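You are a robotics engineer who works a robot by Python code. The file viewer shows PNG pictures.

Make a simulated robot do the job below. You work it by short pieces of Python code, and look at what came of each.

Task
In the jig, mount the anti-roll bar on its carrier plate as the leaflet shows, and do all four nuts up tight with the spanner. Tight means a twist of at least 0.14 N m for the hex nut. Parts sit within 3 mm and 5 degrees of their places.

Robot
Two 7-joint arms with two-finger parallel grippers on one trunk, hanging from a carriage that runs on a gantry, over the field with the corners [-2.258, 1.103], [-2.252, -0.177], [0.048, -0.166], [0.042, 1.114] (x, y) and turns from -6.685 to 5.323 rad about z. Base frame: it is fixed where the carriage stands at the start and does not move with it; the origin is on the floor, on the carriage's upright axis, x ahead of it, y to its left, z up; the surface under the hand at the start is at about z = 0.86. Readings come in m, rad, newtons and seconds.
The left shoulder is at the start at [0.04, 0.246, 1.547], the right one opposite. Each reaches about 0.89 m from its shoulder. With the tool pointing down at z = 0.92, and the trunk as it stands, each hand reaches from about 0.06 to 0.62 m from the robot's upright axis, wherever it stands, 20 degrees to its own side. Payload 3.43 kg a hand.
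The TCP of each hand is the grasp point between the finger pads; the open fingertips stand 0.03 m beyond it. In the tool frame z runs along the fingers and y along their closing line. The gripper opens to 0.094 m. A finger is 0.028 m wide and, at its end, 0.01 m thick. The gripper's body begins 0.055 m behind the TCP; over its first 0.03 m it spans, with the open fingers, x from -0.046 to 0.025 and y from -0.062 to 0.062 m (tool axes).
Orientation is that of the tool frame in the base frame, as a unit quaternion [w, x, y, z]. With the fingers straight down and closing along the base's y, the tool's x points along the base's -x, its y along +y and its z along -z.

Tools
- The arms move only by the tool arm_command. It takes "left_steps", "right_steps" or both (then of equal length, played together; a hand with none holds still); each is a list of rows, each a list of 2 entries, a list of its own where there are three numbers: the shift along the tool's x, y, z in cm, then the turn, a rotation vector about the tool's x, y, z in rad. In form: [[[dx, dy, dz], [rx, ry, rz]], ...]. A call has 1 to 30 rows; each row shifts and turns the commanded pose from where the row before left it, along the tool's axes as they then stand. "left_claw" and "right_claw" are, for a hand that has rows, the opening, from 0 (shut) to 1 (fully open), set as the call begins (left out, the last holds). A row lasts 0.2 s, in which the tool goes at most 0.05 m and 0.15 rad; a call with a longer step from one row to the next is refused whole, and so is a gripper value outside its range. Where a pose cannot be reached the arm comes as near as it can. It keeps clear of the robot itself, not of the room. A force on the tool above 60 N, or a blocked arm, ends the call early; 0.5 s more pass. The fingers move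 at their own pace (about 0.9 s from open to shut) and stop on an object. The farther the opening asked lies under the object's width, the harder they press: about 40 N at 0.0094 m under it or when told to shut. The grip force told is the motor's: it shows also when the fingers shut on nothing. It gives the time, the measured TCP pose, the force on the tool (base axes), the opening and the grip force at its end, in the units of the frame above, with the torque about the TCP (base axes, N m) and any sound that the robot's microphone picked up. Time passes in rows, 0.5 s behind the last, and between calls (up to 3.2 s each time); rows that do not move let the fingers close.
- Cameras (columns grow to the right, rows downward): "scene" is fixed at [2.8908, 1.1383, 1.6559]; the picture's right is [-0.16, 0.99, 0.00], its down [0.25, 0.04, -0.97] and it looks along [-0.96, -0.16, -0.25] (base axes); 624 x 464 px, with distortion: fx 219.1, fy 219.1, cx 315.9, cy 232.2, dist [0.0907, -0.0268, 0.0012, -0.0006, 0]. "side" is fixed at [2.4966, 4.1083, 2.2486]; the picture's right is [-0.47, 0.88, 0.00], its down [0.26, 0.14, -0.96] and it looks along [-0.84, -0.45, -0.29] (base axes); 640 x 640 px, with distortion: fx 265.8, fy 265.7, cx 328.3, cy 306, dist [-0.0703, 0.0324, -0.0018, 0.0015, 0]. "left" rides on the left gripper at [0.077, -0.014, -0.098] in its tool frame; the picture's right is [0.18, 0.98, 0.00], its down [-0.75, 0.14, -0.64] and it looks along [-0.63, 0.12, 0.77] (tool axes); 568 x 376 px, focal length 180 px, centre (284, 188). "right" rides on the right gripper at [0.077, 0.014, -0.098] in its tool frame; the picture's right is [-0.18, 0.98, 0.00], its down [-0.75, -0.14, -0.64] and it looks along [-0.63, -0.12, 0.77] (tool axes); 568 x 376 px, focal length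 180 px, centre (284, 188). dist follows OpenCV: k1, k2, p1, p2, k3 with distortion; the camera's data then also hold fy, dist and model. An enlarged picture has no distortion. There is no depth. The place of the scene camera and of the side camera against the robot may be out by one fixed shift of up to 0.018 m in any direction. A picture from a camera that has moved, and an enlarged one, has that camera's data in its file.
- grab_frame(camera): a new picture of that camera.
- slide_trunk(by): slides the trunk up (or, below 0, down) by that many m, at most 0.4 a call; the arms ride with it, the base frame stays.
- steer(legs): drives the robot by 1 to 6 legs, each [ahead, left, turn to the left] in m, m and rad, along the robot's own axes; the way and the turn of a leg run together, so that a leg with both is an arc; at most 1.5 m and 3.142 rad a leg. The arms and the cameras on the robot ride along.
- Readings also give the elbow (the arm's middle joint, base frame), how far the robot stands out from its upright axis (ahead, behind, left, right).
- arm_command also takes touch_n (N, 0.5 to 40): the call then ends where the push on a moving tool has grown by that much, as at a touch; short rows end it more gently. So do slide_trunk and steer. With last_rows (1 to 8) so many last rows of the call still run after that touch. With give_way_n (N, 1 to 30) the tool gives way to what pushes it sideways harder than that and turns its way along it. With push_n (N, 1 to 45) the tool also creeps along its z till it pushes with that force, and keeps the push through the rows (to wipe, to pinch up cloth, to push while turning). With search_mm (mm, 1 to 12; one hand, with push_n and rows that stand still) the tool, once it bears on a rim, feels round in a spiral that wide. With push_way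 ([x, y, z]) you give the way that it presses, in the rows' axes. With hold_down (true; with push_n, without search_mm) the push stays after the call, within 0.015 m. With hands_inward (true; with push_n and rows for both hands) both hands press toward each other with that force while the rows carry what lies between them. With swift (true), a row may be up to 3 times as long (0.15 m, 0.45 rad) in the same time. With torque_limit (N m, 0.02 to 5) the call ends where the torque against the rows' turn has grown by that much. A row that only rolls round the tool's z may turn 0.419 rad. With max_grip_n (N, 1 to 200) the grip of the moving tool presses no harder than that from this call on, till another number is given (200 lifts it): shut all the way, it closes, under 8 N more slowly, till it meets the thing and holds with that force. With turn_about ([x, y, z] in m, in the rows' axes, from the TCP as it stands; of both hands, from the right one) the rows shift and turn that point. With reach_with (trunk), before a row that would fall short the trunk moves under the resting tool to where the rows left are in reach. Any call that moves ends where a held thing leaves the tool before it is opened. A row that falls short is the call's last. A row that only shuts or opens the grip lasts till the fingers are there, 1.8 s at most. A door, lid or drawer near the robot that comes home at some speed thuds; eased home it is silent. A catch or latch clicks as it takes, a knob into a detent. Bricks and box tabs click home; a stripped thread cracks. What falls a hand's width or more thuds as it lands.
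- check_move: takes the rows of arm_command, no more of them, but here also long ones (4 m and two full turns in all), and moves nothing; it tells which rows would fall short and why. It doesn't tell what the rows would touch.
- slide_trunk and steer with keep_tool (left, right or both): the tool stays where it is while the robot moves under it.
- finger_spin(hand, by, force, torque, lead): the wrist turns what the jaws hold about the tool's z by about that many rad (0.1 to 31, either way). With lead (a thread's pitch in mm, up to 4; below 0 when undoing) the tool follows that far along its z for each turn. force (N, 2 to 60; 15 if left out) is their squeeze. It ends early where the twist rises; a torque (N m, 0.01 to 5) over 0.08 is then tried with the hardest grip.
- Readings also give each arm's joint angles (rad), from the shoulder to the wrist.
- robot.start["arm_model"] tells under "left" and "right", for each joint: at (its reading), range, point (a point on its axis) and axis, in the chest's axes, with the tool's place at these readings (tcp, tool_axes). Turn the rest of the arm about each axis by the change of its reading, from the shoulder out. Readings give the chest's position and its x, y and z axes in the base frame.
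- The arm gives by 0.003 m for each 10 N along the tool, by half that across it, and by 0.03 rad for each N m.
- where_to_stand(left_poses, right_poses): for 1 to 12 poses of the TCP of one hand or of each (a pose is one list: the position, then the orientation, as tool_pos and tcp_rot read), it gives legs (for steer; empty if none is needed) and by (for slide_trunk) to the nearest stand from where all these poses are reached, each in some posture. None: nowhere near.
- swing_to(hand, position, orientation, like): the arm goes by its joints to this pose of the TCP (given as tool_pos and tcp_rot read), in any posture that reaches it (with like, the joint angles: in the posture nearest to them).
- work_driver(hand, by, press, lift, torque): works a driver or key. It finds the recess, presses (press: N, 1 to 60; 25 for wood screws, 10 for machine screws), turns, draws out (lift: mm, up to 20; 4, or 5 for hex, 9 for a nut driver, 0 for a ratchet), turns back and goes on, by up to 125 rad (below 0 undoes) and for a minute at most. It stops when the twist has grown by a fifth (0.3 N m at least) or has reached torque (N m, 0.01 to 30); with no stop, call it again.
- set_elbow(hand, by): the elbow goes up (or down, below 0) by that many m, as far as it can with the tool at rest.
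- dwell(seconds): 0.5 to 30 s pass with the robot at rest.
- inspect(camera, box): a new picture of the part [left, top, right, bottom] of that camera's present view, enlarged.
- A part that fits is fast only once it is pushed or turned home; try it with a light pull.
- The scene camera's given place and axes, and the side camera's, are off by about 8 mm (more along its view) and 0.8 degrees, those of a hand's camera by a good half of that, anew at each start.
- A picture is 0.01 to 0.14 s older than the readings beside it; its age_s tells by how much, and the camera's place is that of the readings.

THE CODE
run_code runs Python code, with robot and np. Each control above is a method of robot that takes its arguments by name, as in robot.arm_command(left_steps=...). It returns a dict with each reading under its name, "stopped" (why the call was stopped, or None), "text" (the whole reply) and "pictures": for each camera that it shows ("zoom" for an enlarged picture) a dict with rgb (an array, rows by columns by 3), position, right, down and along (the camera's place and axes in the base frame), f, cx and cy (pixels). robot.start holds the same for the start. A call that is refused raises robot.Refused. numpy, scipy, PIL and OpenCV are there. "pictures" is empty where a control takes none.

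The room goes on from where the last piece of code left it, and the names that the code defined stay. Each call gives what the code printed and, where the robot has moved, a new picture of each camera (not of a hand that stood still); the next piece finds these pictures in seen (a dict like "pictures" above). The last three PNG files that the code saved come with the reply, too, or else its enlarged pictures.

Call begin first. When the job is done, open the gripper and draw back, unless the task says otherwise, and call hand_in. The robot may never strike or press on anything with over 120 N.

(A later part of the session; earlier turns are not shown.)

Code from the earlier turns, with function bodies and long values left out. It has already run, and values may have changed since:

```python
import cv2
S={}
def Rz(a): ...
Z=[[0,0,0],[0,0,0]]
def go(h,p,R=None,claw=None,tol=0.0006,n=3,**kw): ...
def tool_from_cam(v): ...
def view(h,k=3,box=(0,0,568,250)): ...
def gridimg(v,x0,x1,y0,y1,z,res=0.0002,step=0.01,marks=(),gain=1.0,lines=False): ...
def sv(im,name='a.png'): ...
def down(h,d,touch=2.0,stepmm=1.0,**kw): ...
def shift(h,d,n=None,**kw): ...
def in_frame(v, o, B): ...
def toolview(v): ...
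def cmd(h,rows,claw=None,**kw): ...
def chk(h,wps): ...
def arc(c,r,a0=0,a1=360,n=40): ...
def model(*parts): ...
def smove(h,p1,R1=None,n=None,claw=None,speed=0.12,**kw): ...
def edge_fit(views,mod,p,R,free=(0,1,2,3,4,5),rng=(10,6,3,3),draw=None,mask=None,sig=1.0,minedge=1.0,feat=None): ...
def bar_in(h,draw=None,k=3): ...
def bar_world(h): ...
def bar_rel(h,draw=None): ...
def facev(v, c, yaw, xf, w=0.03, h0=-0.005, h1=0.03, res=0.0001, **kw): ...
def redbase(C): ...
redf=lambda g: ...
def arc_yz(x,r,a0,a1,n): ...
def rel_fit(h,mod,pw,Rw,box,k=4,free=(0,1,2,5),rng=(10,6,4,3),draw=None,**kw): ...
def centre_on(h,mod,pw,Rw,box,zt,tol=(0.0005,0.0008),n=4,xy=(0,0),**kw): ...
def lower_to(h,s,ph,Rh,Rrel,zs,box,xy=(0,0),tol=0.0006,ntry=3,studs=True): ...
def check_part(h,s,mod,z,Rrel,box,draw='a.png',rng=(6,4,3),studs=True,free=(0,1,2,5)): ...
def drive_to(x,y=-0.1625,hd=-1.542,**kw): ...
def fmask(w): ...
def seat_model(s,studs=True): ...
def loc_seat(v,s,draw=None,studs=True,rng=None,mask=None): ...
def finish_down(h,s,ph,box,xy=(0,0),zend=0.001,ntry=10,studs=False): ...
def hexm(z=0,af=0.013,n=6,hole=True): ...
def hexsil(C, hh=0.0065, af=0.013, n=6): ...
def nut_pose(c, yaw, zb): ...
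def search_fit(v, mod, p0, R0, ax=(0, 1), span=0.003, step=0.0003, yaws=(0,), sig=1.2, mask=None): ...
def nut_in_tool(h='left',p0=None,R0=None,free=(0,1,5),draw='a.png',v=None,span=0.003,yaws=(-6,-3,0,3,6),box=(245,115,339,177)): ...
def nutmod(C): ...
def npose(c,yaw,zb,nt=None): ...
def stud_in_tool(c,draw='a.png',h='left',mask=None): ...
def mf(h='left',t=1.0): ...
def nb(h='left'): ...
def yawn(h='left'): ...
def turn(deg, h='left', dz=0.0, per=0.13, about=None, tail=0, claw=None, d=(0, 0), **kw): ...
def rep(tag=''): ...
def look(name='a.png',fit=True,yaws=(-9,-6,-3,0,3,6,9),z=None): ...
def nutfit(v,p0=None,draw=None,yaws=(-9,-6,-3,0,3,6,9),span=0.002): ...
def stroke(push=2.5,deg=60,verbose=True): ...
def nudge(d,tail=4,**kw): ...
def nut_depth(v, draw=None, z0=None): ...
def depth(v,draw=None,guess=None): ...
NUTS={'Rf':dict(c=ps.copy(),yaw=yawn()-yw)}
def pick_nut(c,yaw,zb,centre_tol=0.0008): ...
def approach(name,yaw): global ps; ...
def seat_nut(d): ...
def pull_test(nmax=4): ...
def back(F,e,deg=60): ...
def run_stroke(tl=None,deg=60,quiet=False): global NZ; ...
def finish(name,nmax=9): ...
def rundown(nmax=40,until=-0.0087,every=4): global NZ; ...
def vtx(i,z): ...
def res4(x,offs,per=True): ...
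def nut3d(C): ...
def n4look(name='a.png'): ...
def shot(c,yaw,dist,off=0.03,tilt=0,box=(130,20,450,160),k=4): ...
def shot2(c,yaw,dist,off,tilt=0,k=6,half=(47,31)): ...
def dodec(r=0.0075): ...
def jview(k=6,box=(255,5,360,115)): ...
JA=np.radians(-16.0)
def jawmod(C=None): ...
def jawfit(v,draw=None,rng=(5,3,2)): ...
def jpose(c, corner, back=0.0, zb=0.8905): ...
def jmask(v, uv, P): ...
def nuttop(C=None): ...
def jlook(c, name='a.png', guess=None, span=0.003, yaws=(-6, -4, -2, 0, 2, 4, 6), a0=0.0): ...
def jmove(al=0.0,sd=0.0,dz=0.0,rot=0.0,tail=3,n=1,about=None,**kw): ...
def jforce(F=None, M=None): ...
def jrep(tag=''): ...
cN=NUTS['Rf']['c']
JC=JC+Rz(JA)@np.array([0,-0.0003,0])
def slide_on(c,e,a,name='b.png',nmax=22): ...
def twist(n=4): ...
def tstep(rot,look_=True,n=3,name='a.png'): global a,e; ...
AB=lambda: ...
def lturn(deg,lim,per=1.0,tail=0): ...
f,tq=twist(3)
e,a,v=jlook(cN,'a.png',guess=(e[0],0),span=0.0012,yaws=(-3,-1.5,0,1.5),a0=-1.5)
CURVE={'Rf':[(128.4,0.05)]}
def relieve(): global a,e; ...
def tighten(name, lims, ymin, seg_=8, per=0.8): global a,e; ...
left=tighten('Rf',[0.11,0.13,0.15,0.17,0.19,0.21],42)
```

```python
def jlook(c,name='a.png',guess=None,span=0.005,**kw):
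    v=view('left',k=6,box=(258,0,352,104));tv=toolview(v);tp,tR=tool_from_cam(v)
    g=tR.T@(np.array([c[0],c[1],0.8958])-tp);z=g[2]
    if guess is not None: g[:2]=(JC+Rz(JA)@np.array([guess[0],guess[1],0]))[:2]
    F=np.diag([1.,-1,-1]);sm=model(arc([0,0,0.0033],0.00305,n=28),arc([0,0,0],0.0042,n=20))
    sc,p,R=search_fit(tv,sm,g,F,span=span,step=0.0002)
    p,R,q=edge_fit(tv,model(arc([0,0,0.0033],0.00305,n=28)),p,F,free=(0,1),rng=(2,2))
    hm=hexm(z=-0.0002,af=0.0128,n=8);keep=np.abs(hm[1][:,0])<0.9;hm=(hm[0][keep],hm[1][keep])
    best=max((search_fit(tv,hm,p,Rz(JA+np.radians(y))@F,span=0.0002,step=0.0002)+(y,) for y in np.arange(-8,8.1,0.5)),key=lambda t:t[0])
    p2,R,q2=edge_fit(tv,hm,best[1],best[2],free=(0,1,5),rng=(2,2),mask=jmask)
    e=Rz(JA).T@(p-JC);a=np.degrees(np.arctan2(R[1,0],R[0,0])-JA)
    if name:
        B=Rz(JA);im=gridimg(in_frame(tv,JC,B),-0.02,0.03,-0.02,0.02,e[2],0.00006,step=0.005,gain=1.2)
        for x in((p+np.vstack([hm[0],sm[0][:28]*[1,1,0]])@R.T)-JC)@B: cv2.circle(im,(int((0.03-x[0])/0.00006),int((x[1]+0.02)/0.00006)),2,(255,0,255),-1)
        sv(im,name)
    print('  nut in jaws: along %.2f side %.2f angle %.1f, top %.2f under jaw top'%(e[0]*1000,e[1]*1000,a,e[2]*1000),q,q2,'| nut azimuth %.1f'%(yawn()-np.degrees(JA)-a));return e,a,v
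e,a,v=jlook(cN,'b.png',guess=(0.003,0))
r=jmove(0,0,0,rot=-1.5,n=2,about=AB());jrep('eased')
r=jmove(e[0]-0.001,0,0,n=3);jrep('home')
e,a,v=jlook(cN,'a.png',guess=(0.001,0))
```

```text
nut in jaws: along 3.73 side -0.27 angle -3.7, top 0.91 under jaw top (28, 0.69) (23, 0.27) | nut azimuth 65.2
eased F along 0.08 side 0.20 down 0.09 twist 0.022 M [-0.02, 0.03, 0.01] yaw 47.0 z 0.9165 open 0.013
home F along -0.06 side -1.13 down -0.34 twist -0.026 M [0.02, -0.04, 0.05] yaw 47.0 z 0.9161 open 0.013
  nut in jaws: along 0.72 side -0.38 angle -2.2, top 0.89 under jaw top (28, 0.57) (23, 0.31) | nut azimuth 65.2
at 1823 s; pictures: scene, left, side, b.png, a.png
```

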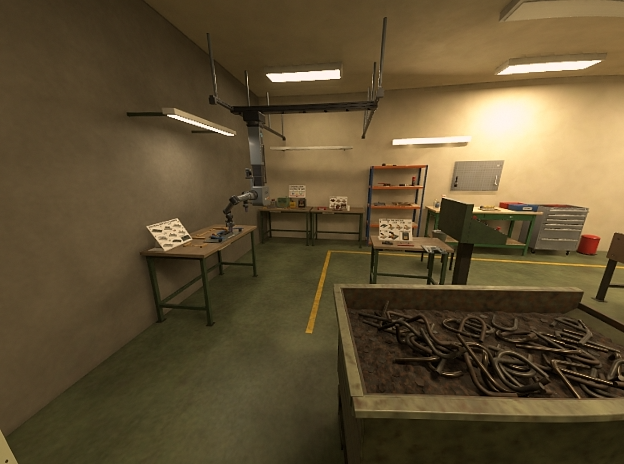

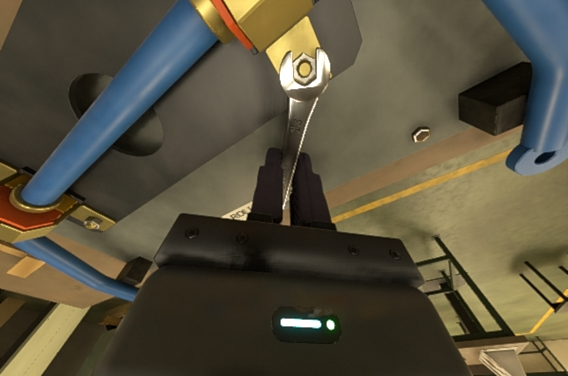

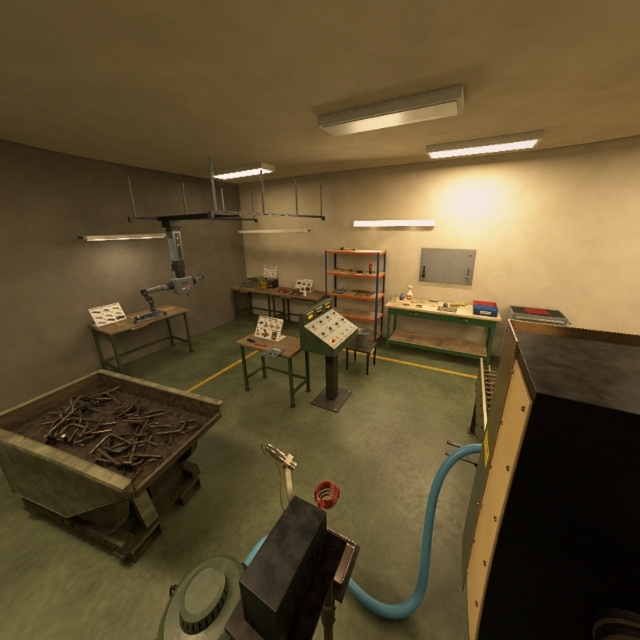

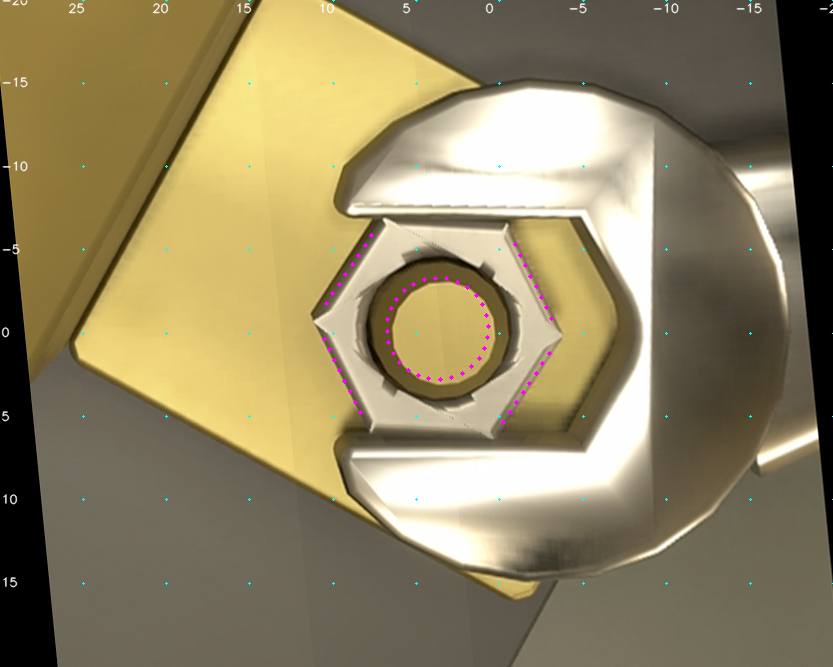

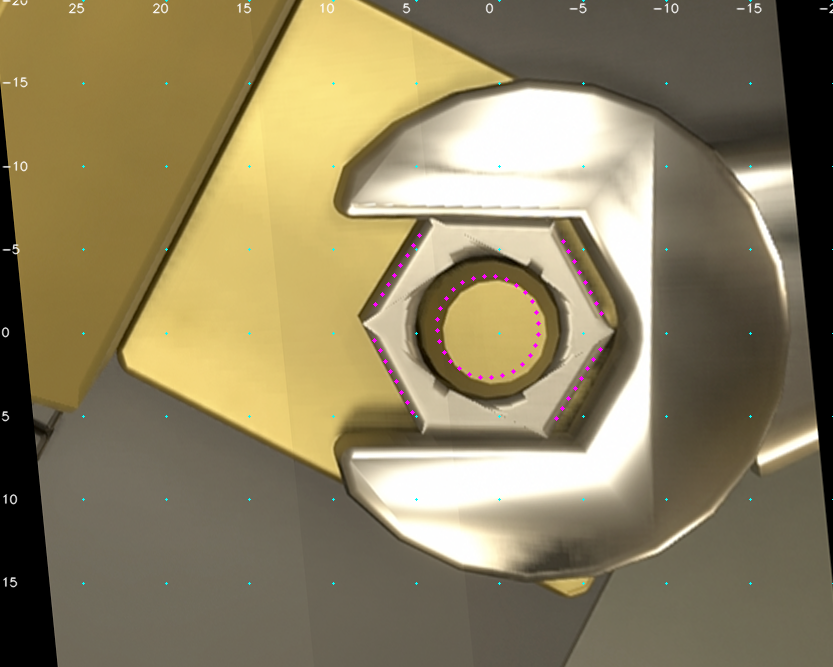

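```python
relieve()
r=lturn(-8,0.05,per=0.8);e,a,v=jlook(cN,None,guess=(e[0],0),span=0.002)
for lim in(0.08,0.11,0.14,0.17,0.20,0.24):
    r=lturn(-4,lim,per=0.8);e,a,v=jlook(cN,'a.png',guess=(e[0],0),span=0.002)
    if not r['stopped']: break
```

```text
>> stopped in row 4 (left hand): the torque grew by the amount asked; the commanded pose is now the measured one
limit 0.05: turned -2.8 of -8.0, yaw 49.8 STOP | at end twist 0.022 F [ 0.2  0.4 -0.2] M [0.0, 0.02, 0.0]
  nut in jaws: along 1.15 side -0.07 angle 0.5, top 1.11 under jaw top (27, 0.58) (24, 0.15) | nut azimuth 65.3
   >> stopped in row 3 (left hand): the torque grew by the amount asked; the commanded pose is now the measured one
limit 0.08: turned -1.4 of -4.0, yaw 51.2 STOP | at end twist -0.030 F [ 1.   0.3 -1.1] M [-0.03, 0.0, -0.03]
  nut in jaws: along 0.90 side -0.07 angle 1.9, top 1.10 under jaw top (28, 0.67) (24, 0.11) | nut azimuth 65.3
   >> stopped in row 5 (left hand): the torque grew by the amount asked; the commanded pose is now the measured one
limit 0.11: turned -2.3 of -4.0, yaw 53.5 STOP | at end twist 0.035 F [-0.5  0.4  0.3] M [-0.02, 0.0, 0.0]
  nut in jaws: along 1.36 side -0.01 angle 3.2, top 1.68 under jaw top (26, 0.54) (21, 0.12) | nut azimuth 66.3
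limit 0.14: turned -3.5 of -4.0, yaw 57.0 ran | at end twist -0.207 F [ 0.9 -2.8  2.3] M [0.16, -0.13, 0.0]
  nut in jaws: along 1.31 side 0.03 angle 3.3, top 1.96 under jaw top (28, 0.56) (22, 0.16) | nut azimuth 69.6
at 1830 s; pictures: scene, left, side, a.png
```

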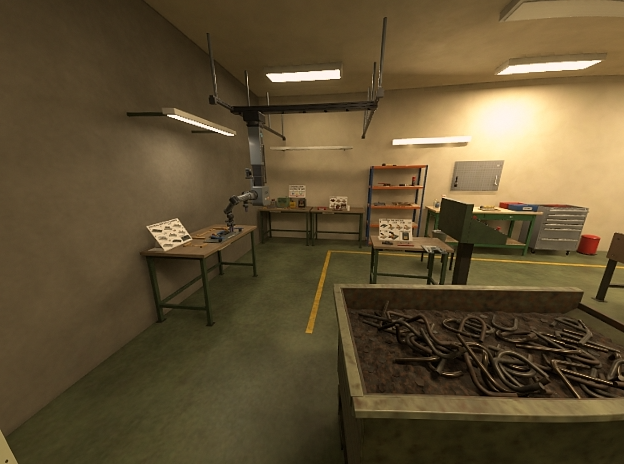

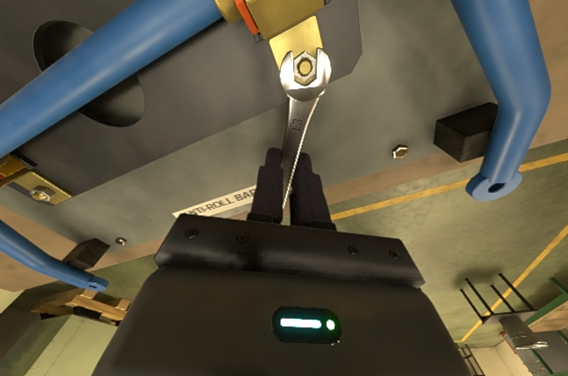

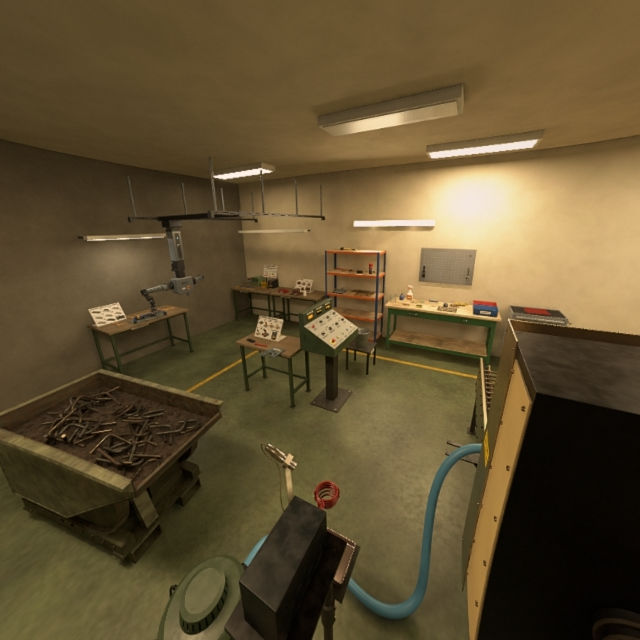

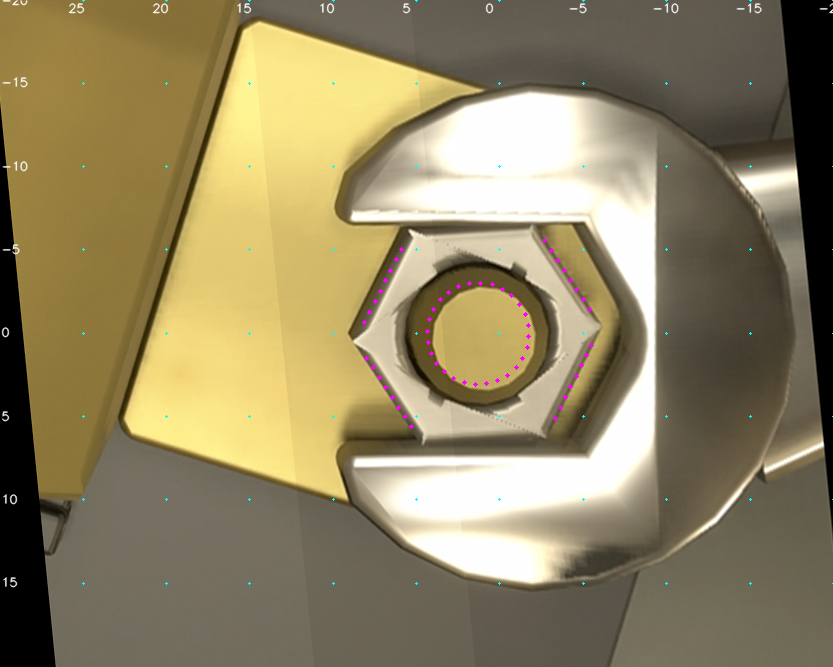

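```python
def raw():
    return jforce(np.array(S['left_ft_force']),np.array(S['left_moment']))
def probe(deg,per,series=2,tail=0):
    r=jmove(0,0,0,rot=deg,n=int(np.ceil(abs(deg)/per-1e-6)),tail=tail,about=AB());t0=S['time']
    f,tq=raw();out=['%.3f (Mz %.2f side %.1f)'%(tq,S['left_moment'][2],f[1])];T=[tq]
    if tail>=2: fm=jforce()[0];out.append('[mean side %.2f]'%fm[1])
    for i in range(series):
        cmd('left',[Z]);f,tq=raw();fm,tm=jforce();T.append(tm);out.append('+%.1fs %.3f/%.3f (Mz %.2f side %.1f/%.2f)'%(S['time']-t0,tq,tm,S['left_moment'][2],f[1],fm[1]))
    print('turn %+.0f at %.0f deg/s to yaw %.1f:'%(deg,per*5,yawn()),' | '.join(out));return T
print(twist(3));relieve()
for per in(0.8,3.5,0.4):
    probe(-7,per);relieve()
    jmove(0,0,0,rot=5.5,n=3,about=AB());relieve()
    probe(8.5,per);relieve()
    e,a,v=jlook(cN,'a.png',guess=(e[0],0),span=0.002)
    jmove(0,0,0,rot=-7,n=3,about=AB());relieve()
e,a,v=jlook(cN,'a.png',guess=(e[0],0),span=0.002)
```

```text
(array([ 0.439 , -1.4765,  1.0498]), np.float64(-0.011860043157405756))
turn -7 at 4 deg/s to yaw 64.4: -0.082 (Mz -0.07 side 0.2) | +0.2s -0.056/-0.138 (Mz -0.08 side 0.6/-0.43) | +0.5s 0.018/-0.044 (Mz -0.01 side 0.5/-0.16)
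turn +8 at 4 deg/s to yaw 50.6: 0.020 (Mz 0.04 side -0.3) | +0.5s -0.020/-0.001 (Mz -0.04 side 0.3/0.65) | +0.7s 0.006/0.071 (Mz 0.00 side 0.1/1.06)
  nut in jaws: along 1.12 side -0.07 angle -3.6, top 1.77 under jaw top (28, 0.44) (21, 0.27) | nut azimuth 69.9
turn -7 at 18 deg/s to yaw 64.7: -0.114 (Mz -0.07 side -0.6) | +0.2s -0.043/-0.056 (Mz 0.01 side -0.7/-0.74) | +0.5s -0.077/0.027 (Mz 0.01 side -0.9/0.38)
turn +8 at 18 deg/s to yaw 50.3: 0.194 (Mz 0.19 side 0.4) | +0.3s 0.121/0.114 (Mz 0.04 side 1.5/1.45) | +0.6s -0.006/0.014 (Mz 0.01 side 0.4/0.58)
  nut in jaws: along 0.72 side -0.21 angle -0.3, top -0.78 under jaw top (27, 0.61) (18, 0.64) | nut azimuth 66.7
turn -7 at 2 deg/s to yaw 64.8: -0.076 (Mz -0.06 side 0.1) | +0.3s 0.026/0.024 (Mz 0.05 side -0.3/-0.06) | +0.7s -0.037/0.060 (Mz 0.01 side -0.8/0.79)
turn +8 at 2 deg/s to yaw 50.7: 0.142 (Mz 0.18 side -0.5) | +0.3s 0.142/0.162 (Mz 0.18 side -0.6/-0.30) | +0.6s 0.130/0.123 (Mz 0.16 side -0.5/-0.57)
  nut in jaws: along 0.63 side -0.27 angle -3.3, top -0.12 under jaw top (28, 0.51) (18, 0.11) | nut azimuth 69.6
  nut in jaws: along 1.12 side -0.31 angle 2.6, top 0.15 under jaw top (22, 0.43) (31, 0.24) | nut azimuth 70.6
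at 1874 s; pictures: scene, side, a.png
```

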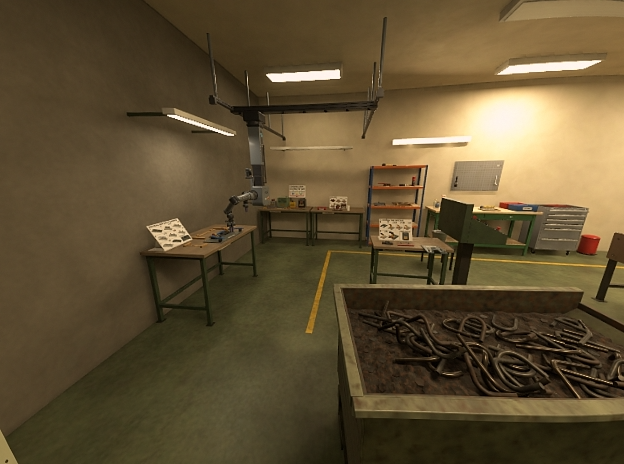

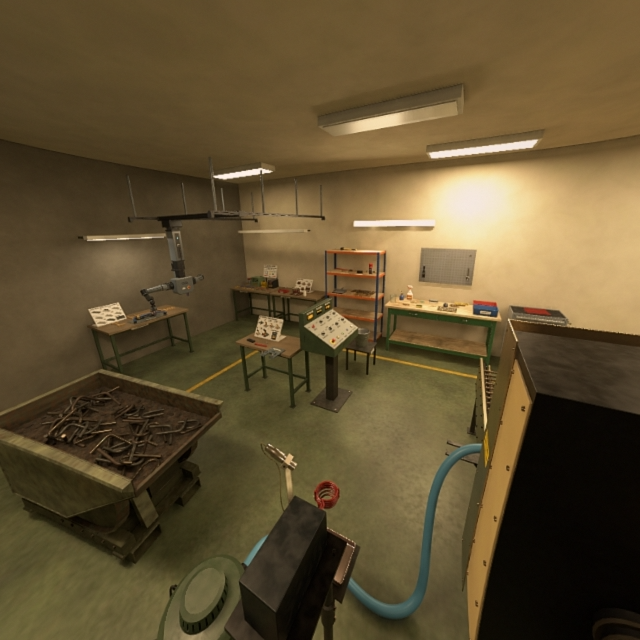

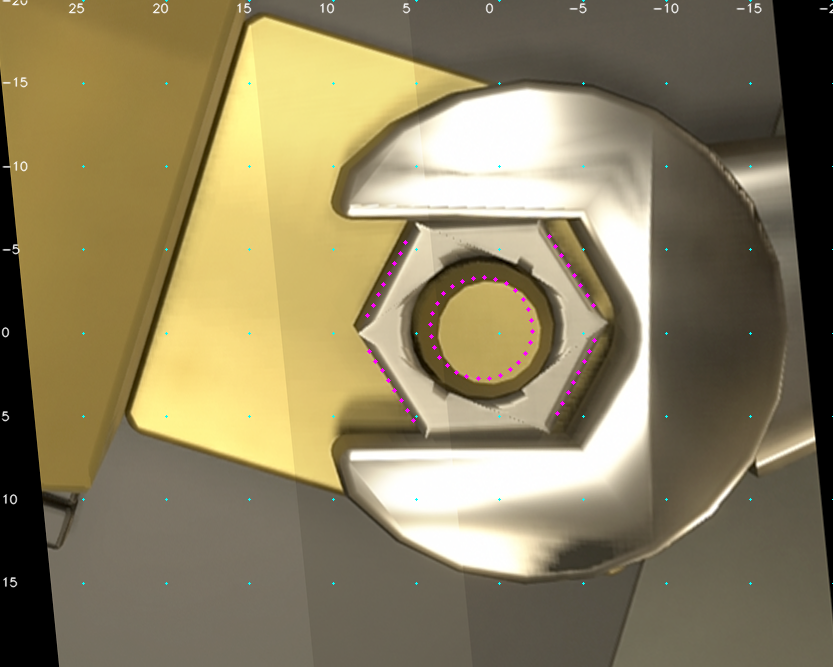

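```python
DATA={'Rf':[]};AZ0={'Rf':128.4}
def creep(name,ymin,step=2.0,per=1.0,stop=0.30,look_every=4):
    # tighten in steps down to the hand's yaw ymin; a reading is taken as each step ends
    global e,a
    i=0
    while True:
        room=((yawn()-ymin+180)%360)-180
        if room<0.8: break
        f=raw()[0] if i else np.zeros(3)
        al=float(np.clip(0.3*(e[0]-0.0009),-0.0003,0.0003)) if i%look_every==0 else 0
        dz=float(np.clip(0.3*(e[2]-0.0006),-0.0003,0.0003)) if i%look_every==0 else 0
        d=min(step,room)
        r=jmove(al+float(np.clip(0.00003*f[0],-0.0001,0.0001)),float(np.clip(0.00006*f[1],-0.0002,0.0002)),dz+float(np.clip(0.00004*f[2],-0.0001,0.0001)),rot=d,n=int(np.ceil(d/per-1e-6)),tail=0,about=AB())
        f,tq=raw();az=yawn()+16+3.2;dl=(AZ0[name]-az+180)%360-180+OFFS.get(name,0)
        DATA[name].append((dl,tq));print('%.0f:%.2f'%(dl,tq),'(%.0f %.0f %.0f)'%tuple(f),end='  ')
        if r['stopped'] or r['short'] or 'crack' in r['text'].lower(): print(r['text']);return False
        if np.linalg.norm(f)>9: print('force');return False
        if len(DATA[name])>2 and np.median([t for _,t in DATA[name][-3:]])>stop: print('twist reached');return False
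        i+=1
        if i%look_every==0: print();e,a,v=jlook(cN,'a.png',guess=(e[0],0),span=0.002)
    print();e,a,v=jlook(cN,'a.png',guess=(e[0],0),span=0.002);return True
OFFS={}
jmove(0,0,0,rot=5.5,n=3,about=AB())
ok=creep('Rf',43,step=1.5,per=0.75)
```

```text
59:0.23 (-2 3 -1)  60:0.22 (-3 1 2)  61:0.32 (-3 2 1)  63:0.22 (-3 1 1)  
  nut in jaws: along 2.01 side -0.29 angle -3.2, top -0.65 under jaw top (22, 0.74) (21, 0.09) | nut azimuth 65.3
65:0.19 (-0 2 1)  66:0.25 (-1 2 3)  
  nut in jaws: along 2.00 side -0.15 angle -3.3, top 0.54 under jaw top (27, 0.76) (21, 0.24) | nut azimuth 62.9
at 1879 s; pictures: scene, left, side, a.png
```

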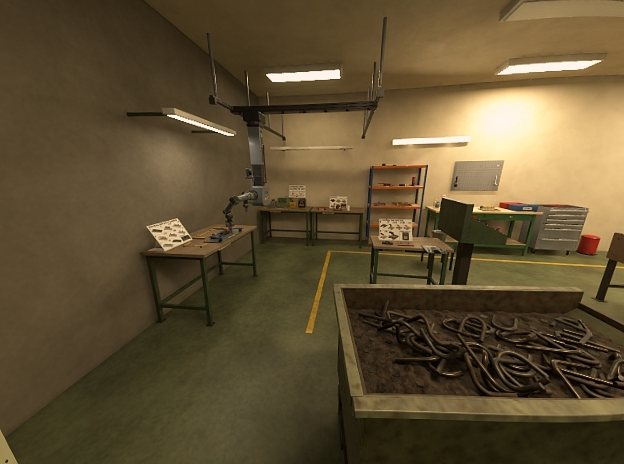

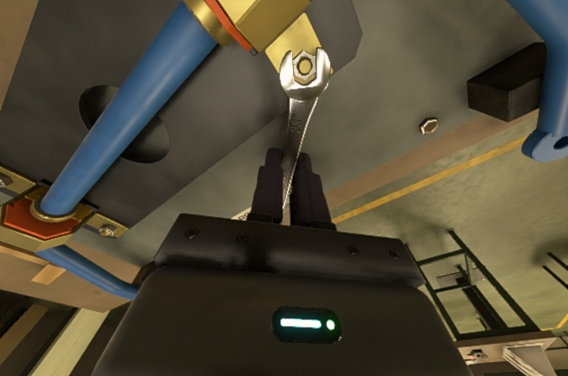

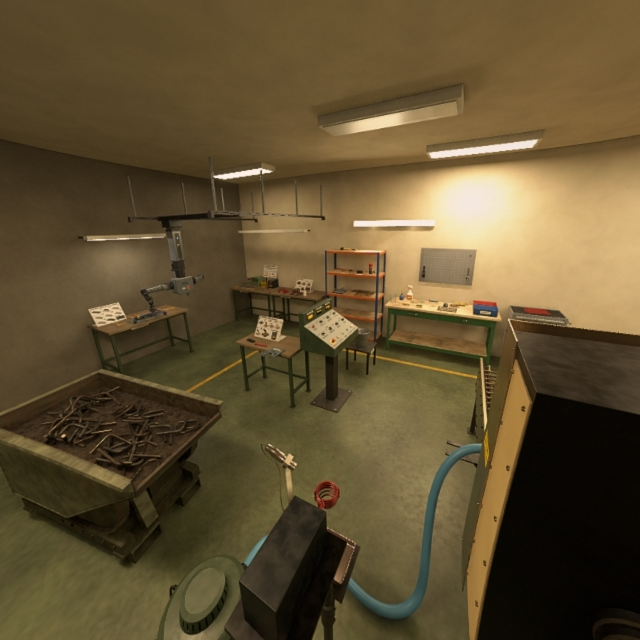

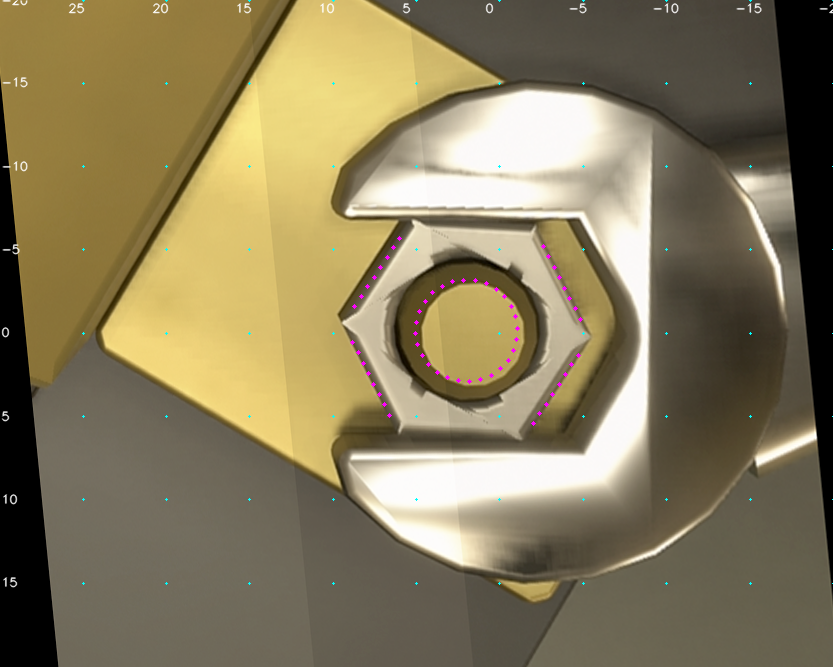

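```python
def slide_off():
    global e,a
    r=jmove(0,0,0,rot=a,n=2,about=AB());f,tq=jrep('eased')
    e,a,v=jlook(cN,'b.png',guess=(e[0],0),span=0.002);az=yawn()+16-a
    for al in(-0.003,-0.004,-0.005,-0.005):
        f,tq=jforce()
        r=jmove(al,float(np.clip(0.00018*f[1],-0.0005,0.0005)),0,n=3,tail=2);f,tq=jrep('out')
        if np.linalg.norm(f)>6: return None
    r=jmove(0,0,-0.010,n=4,tail=0);r=shift('left',[0,0,0.07],n=5);return az
FINAL={}
FINAL['Rf']=slide_off();print(FINAL)
def to_nut(name,corner):
    global cN,e,a
    cN=NUTS[name]['c'];p,R=jpose(cN,corner,0.017)
    t=chk('left',[(p+[0,0,0.08],R),(p,R),jpose(cN,corner-35),jpose(cN,corner-72)]);print(t[:300])
    if 'every row' not in t: return False
    r=smove('left',p+[0,0,0.08],R);r=smove('left',p+[0,0,0.04],R)
    v=view('left',k=3,box=(130,0,450,210));sv(v['rgb'],'c.png');return p,R
if FINAL['Rf'] is not None:
    drive_to(0.03)
    pR=to_nut('Lf',NUTS['Lf']['yaw']+60)
```

```text
eased F along 0.18 side -0.07 down -0.13 twist -0.028 M [0.01, 0.03, -0.02] yaw 46.2 z 0.9151 open 0.013
  nut in jaws: along 1.98 side -0.04 angle -1.5, top 0.58 under jaw top (22, 0.4) (22, 0.26) | nut azimuth 63.7
out F along -0.41 side -0.44 down 0.19 twist -0.003 M [-0.01, 0.0, 0.02] yaw 46.3 z 0.9153 open 0.013
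out F along 0.41 side -1.94 down 0.31 twist 0.020 M [0.0, -0.05, 0.16] yaw 46.5 z 0.9169 open 0.013
out F along 0.20 side -0.06 down 0.20 twist -0.028 M [-0.01, -0.02, -0.02] yaw 46.2 z 0.9158 open 0.013
out F along 0.23 side 0.03 down 0.41 twist 0.008 M [0.06, -0.01, 0.01] yaw 46.2 z 0.9155 open 0.013
{'Rf': np.float64(63.703598007637055)}
robot at [0.0339, -0.1596, -1.532]
every row is in reach
at 1894 s; pictures: scene, right, left, side, b.png, c.png
```

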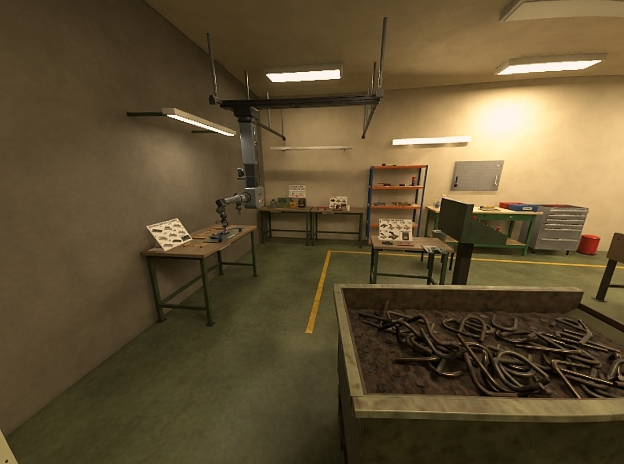

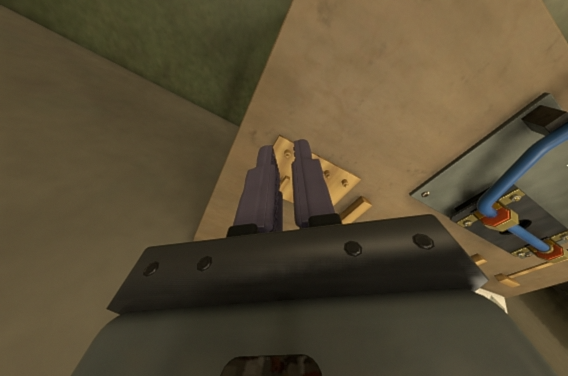

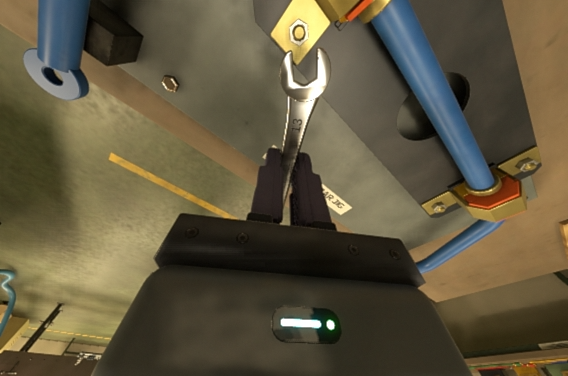

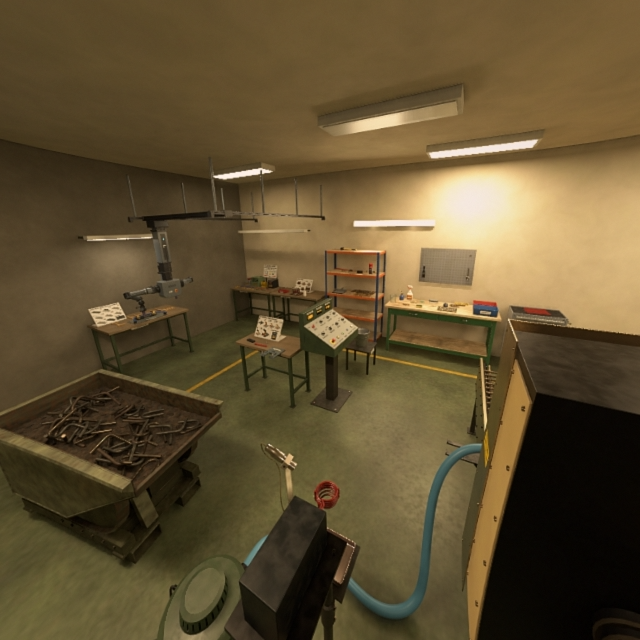

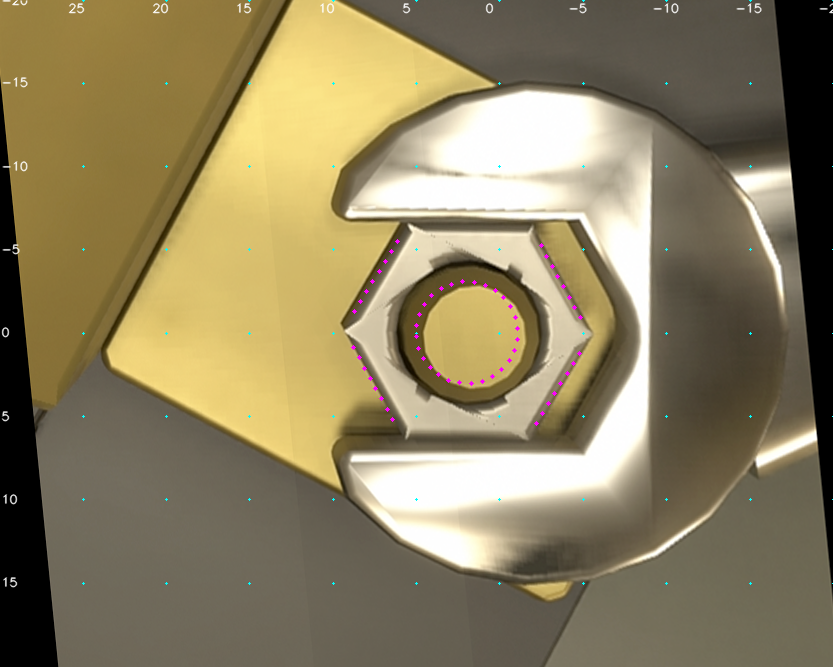

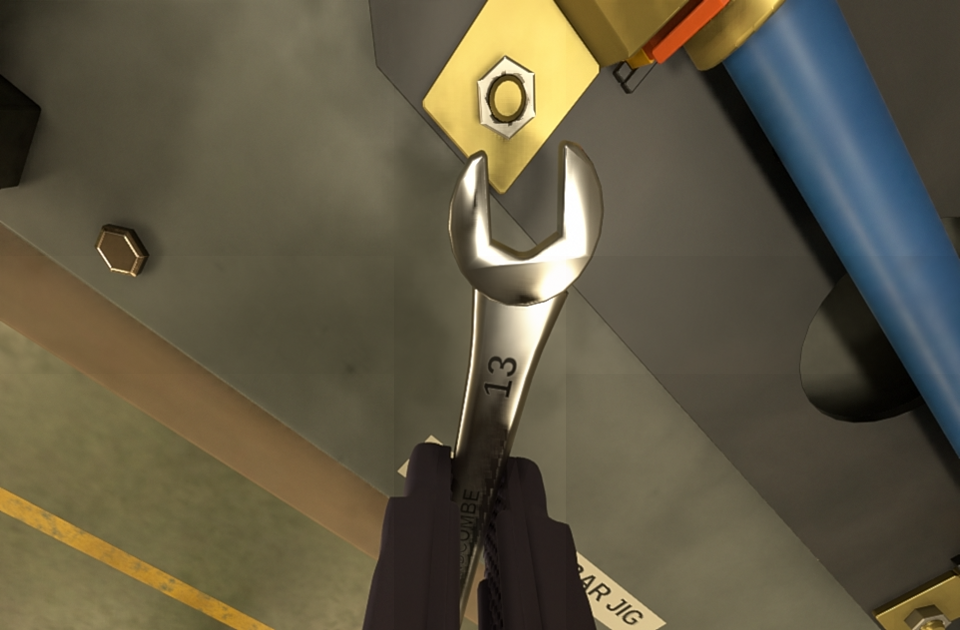

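```python
def slide_on(c,e,a,name='b.png',nmax=22):
    for i in range(nmax):
        f,tq=jforce()
        if e[0]<0.0013: return True,e,a
        dz=float(np.clip(0.5*(e[2]-0.0007),-0.0006,0.0004)) if abs(e[2]-0.0007)>0.0006 else 0
        if e[0]>0.0125:
            sd=0.7*e[1] if abs(e[1])>0.00025 else 0
            al=0.0012 if abs(e[1])<0.0005 else 0
            if e[0]>0.0155: al=max(al,e[0]-0.015)
            if f[0]<-1.5: al=-0.0004
        else:
            sd=float(np.clip(0.00015*f[1],-0.0004,0.0004));al=min(0.0025,e[0]-0.0008) if f[0]>-2.5 else 0
            if e[0]>0.010: al=min(al,0.0013)
        if np.linalg.norm(f)>7: print('too much force');return False,e,a
        jmove(al,sd,dz);jrep('step %.1f %.1f'%(al*1000,sd*1000))
        e,a,v=jlook(c,name,guess=(e[0]-al,e[1]-sd),span=0.0025)
    return False,e,a
def engage(pR):
    global e,a
    p,R=pR
    r=smove('left',p+[0,0,0.012],R);r=go('left',p+[0,0,0.008],R,n=1)
    e,a,v=jlook(cN,'a.png',span=0.003)
    if abs(a)>4 or abs(e[1])>0.003 or abs(e[0]-0.017)>0.003: return False
    r=jmove(e[0]-0.017,e[1],e[2]-0.004,rot=a if abs(a)>1 else 0,n=3,about=JC+Rz(JA)@np.array([e[0],0,0]));jrep()
    e,a,v=jlook(cN,None,span=0.003)
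    r=down('left',e[2]-0.0010,touch=1.5,stepmm=0.5);mf();jrep()
    if r['stopped']: return False
    e,a,v=jlook(cN,'a.png',span=0.003)
    ok,e,a=slide_on(cN,e,a);return ok
ok=engage(pR);print(ok)
```

```text
nut in jaws: along 18.39 side 0.18 angle -0.6, top 6.99 under jaw top (18, 0.44) (16, 0.08) | nut azimuth 138.1
 F along 0.17 side 0.05 down 0.11 twist -0.009 M [0.04, 0.05, -0.01] yaw 121.4 z 0.9213 open 0.013
  nut in jaws: along 16.30 side 1.10 angle -0.6, top 5.45 under jaw top (18, 0.52) (20, 0.12) | nut azimuth 138.0
 F along 0.09 side -0.21 down -0.16 twist -0.006 M [0.01, 0.0, 0.01] yaw 121.4 z 0.917 open 0.013
  nut in jaws: along 17.49 side 0.27 angle -0.6, top 1.06 under jaw top (19, 0.41) (16, 0.08) | nut azimuth 138.1
step 2.5 0.2 F along 0.31 side -0.19 down -0.11 twist -0.018 M [0.0, -0.04, 0.0] yaw 121.4 z 0.9166 open 0.013
  nut in jaws: along 14.47 side 0.05 angle -0.6, top 0.53 under jaw top (19, 0.28) (15, 0.05) | nut azimuth 138.0
step 1.2 0.0 F along -0.08 side 0.16 down -0.28 twist -0.008 M [0.02, -0.03, -0.02] yaw 121.4 z 0.9168 open 0.013
  nut in jaws: along 12.92 side 0.02 angle -0.3, top 1.14 under jaw top (21, 0.66) (17, 0.06) | nut azimuth 137.8
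step 1.2 0.0 F along -0.34 side -0.80 down 0.07 twist 0.031 M [-0.01, 0.0, 0.08] yaw 121.6 z 0.9152 open 0.013
  nut in jaws: along 11.92 side -0.40 angle -0.4, top 0.17 under jaw top (18, 0.41) (29, 0.53) | nut azimuth 138.0
step 1.3 -0.1 F along -0.33 side -1.17 down 0.14 twist 0.055 M [0.01, 0.0, 0.13] yaw 121.6 z 0.9173 open 0.013
  nut in jaws: along 9.93 side -0.31 angle -0.7, top 1.66 under jaw top (23, 0.66) (16, 0.51) | nut azimuth 138.3
step 2.5 -0.2 F along 0.03 side -0.25 down -0.15 twist -0.008 M [0.02, 0.01, 0.01] yaw 121.4 z 0.9161 open 0.013
  nut in jaws: along 7.15 side -0.21 angle -0.3, top 0.40 under jaw top (23, 0.5) (24, 0.16) | nut azimuth 137.7
step 2.5 -0.0 F along 0.10 side 1.53 down 0.26 twist -0.057 M [-0.05, 0.04, -0.16] yaw 121.2 z 0.9157 open 0.013
  nut in jaws: along 5.34 side 0.12 angle -0.9, top 0.98 under jaw top (24, 0.55) (16, 0.09) | nut azimuth 138.1
step 2.5 0.2 F along -0.87 side 2.91 down -0.01 twist -0.036 M [-0.01, 0.03, -0.25] yaw 121.0 z 0.9159 open 0.013
  nut in jaws: along 3.50 side 0.19 angle -3.9, top 0.33 under jaw top (22, 0.39) (20, 0.44) | nut azimuth 141.0
step 2.5 0.4 F along -1.08 side 3.06 down 0.46 twist -0.043 M [0.02, 0.07, -0.27] yaw 121.0 z 0.9156 open 0.013
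  nut in jaws: along 1.41 side 0.13 angle -1.1, top -0.04 under jaw top (23, 0.55) (20, 0.11) | nut azimuth 138.1
step 0.6 0.4 F along -1.31 side 1.34 down -0.07 twist 0.013 M [-0.02, 0.05, -0.1] yaw 121.2 z 0.9163 open 0.013
  nut in jaws: along 0.55 side 0.14 angle -1.0, top 0.47 under jaw top (24, 0.61) (22, 0.17) | nut azimuth 138.2
True
at 1909 s; pictures: scene, left, side, a.png, b.png
```

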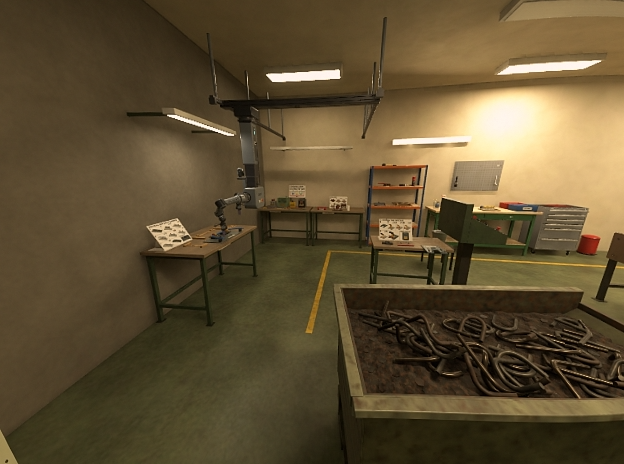

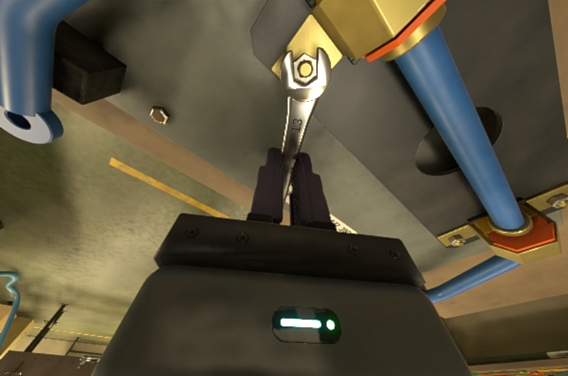

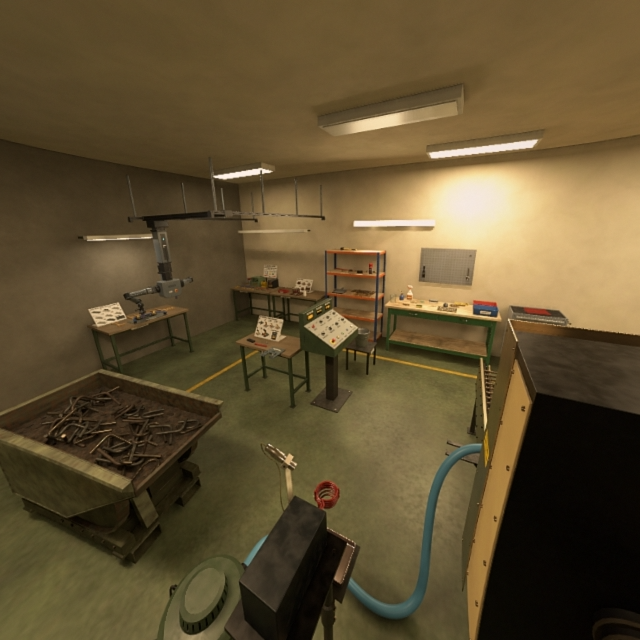

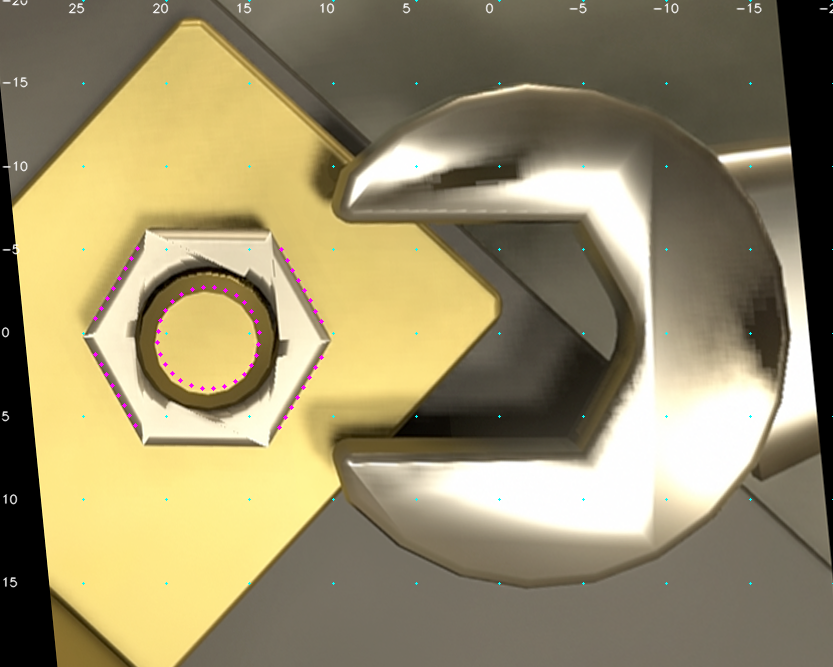

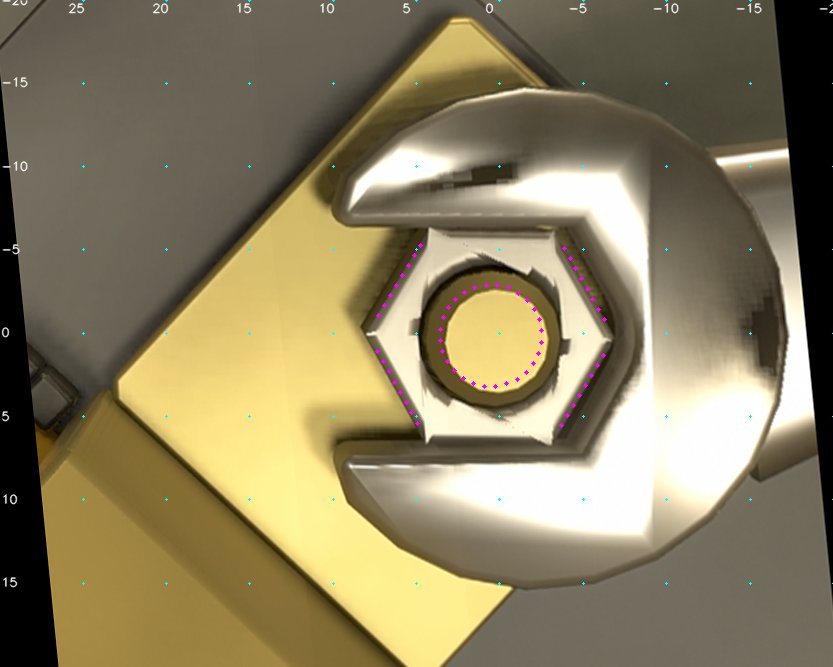

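```python
DATA['Lf']=[];AZ0['Lf']=138.0
relieve()
ok=creep('Lf',62,step=1.5,per=0.75,stop=0.27,look_every=8)
D=np.array(DATA['Lf'])
for lo in range(0,70,10):
    m=(D[:,0]>=lo)&(D[:,0]<lo+10)
    if m.any(): print(lo,lo+10,'%.3f +- %.3f'%(D[m,1].mean(),D[m,1].std()/np.sqrt(m.sum())),m.sum())
```

```text
-1:0.00 (-0 2 0)  1:0.03 (-1 2 -1)  2:-0.07 (-0 2 -1)  3:0.01 (1 1 0)  5:0.07 (0 2 -0)  6:-0.02 (-2 1 -1)  8:0.04 (-0 2 1)  9:0.10 (-0 1 1)  
  nut in jaws: along 1.15 side 0.12 angle -2.4, top 0.92 under jaw top (25, 0.58) (16, 0.06) | nut azimuth 127.9
11:0.00 (1 1 1)  12:0.02 (-1 0 0)  14:-0.01 (-0 -3 -2)  15:0.03 (0 -1 1)  17:-0.10 (-0 -1 0)  18:0.04 (1 -0 2)  20:0.08 (0 2 1)  22:0.05 (-1 2 -0)  
  nut in jaws: along 0.77 side -0.02 angle -3.1, top 0.83 under jaw top (26, 0.65) (16, 0.13) | nut azimuth 116.4
23:-0.02 (0 -0 1)  24:0.02 (2 0 1)  26:0.06 (-1 -1 1)  27:0.01 (-2 -1 -0)  29:0.02 (-1 1 -1)  30:0.02 (-0 -0 0)  32:0.06 (-2 1 -1)  33:0.04 (-1 1 -1)  
  nut in jaws: along 1.20 side -0.06 angle -2.9, top 0.94 under jaw top (27, 0.91) (24, 0.17) | nut azimuth 104.7
35:0.18 (-2 2 -1)  36:0.01 (-3 -2 -1)  38:0.00 (-0 -1 -0)  39:0.04 (1 -2 1)  40:0.10 (1 -2 1)  42:0.15 (-1 -1 -2)  44:0.07 (-1 -2 -0)  45:0.15 (-1 0 -2)  
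  nut in jaws: along 1.36 side -0.36 angle -3.4, top -0.03 under jaw top (18, 0.4) (24, 0.27) | nut azimuth 93.2
47:0.06 (-1 0 -1)  48:0.17 (1 -1 3)  50:0.11 (-1 0 -3)  51:0.18 (-0 0 2)  53:0.13 (-1 1 2)  54:0.23 (-1 1 1)  56:0.24 (-1 1 2)  57:0.22 (-0 1 3)  
  nut in jaws: along 1.04 side -0.41 angle -3.9, top 0.31 under jaw top (21, 0.46) (31, 0.27) | nut azimuth 81.6

  nut in jaws: along 1.23 side -0.39 angle -3.9, top 0.31 under jaw top (21, 0.42) (31, 0.34) | nut azimuth 81.6
0 10 0.022 +- 0.019 7
10 20 0.010 +- 0.019 7
20 30 0.023 +- 0.011 6
30 40 0.048 +- 0.021 7
40 50 0.115 +- 0.015 7
50 60 0.200 +- 0.018 5
at 1938 s; pictures: scene, left, side, a.png
```

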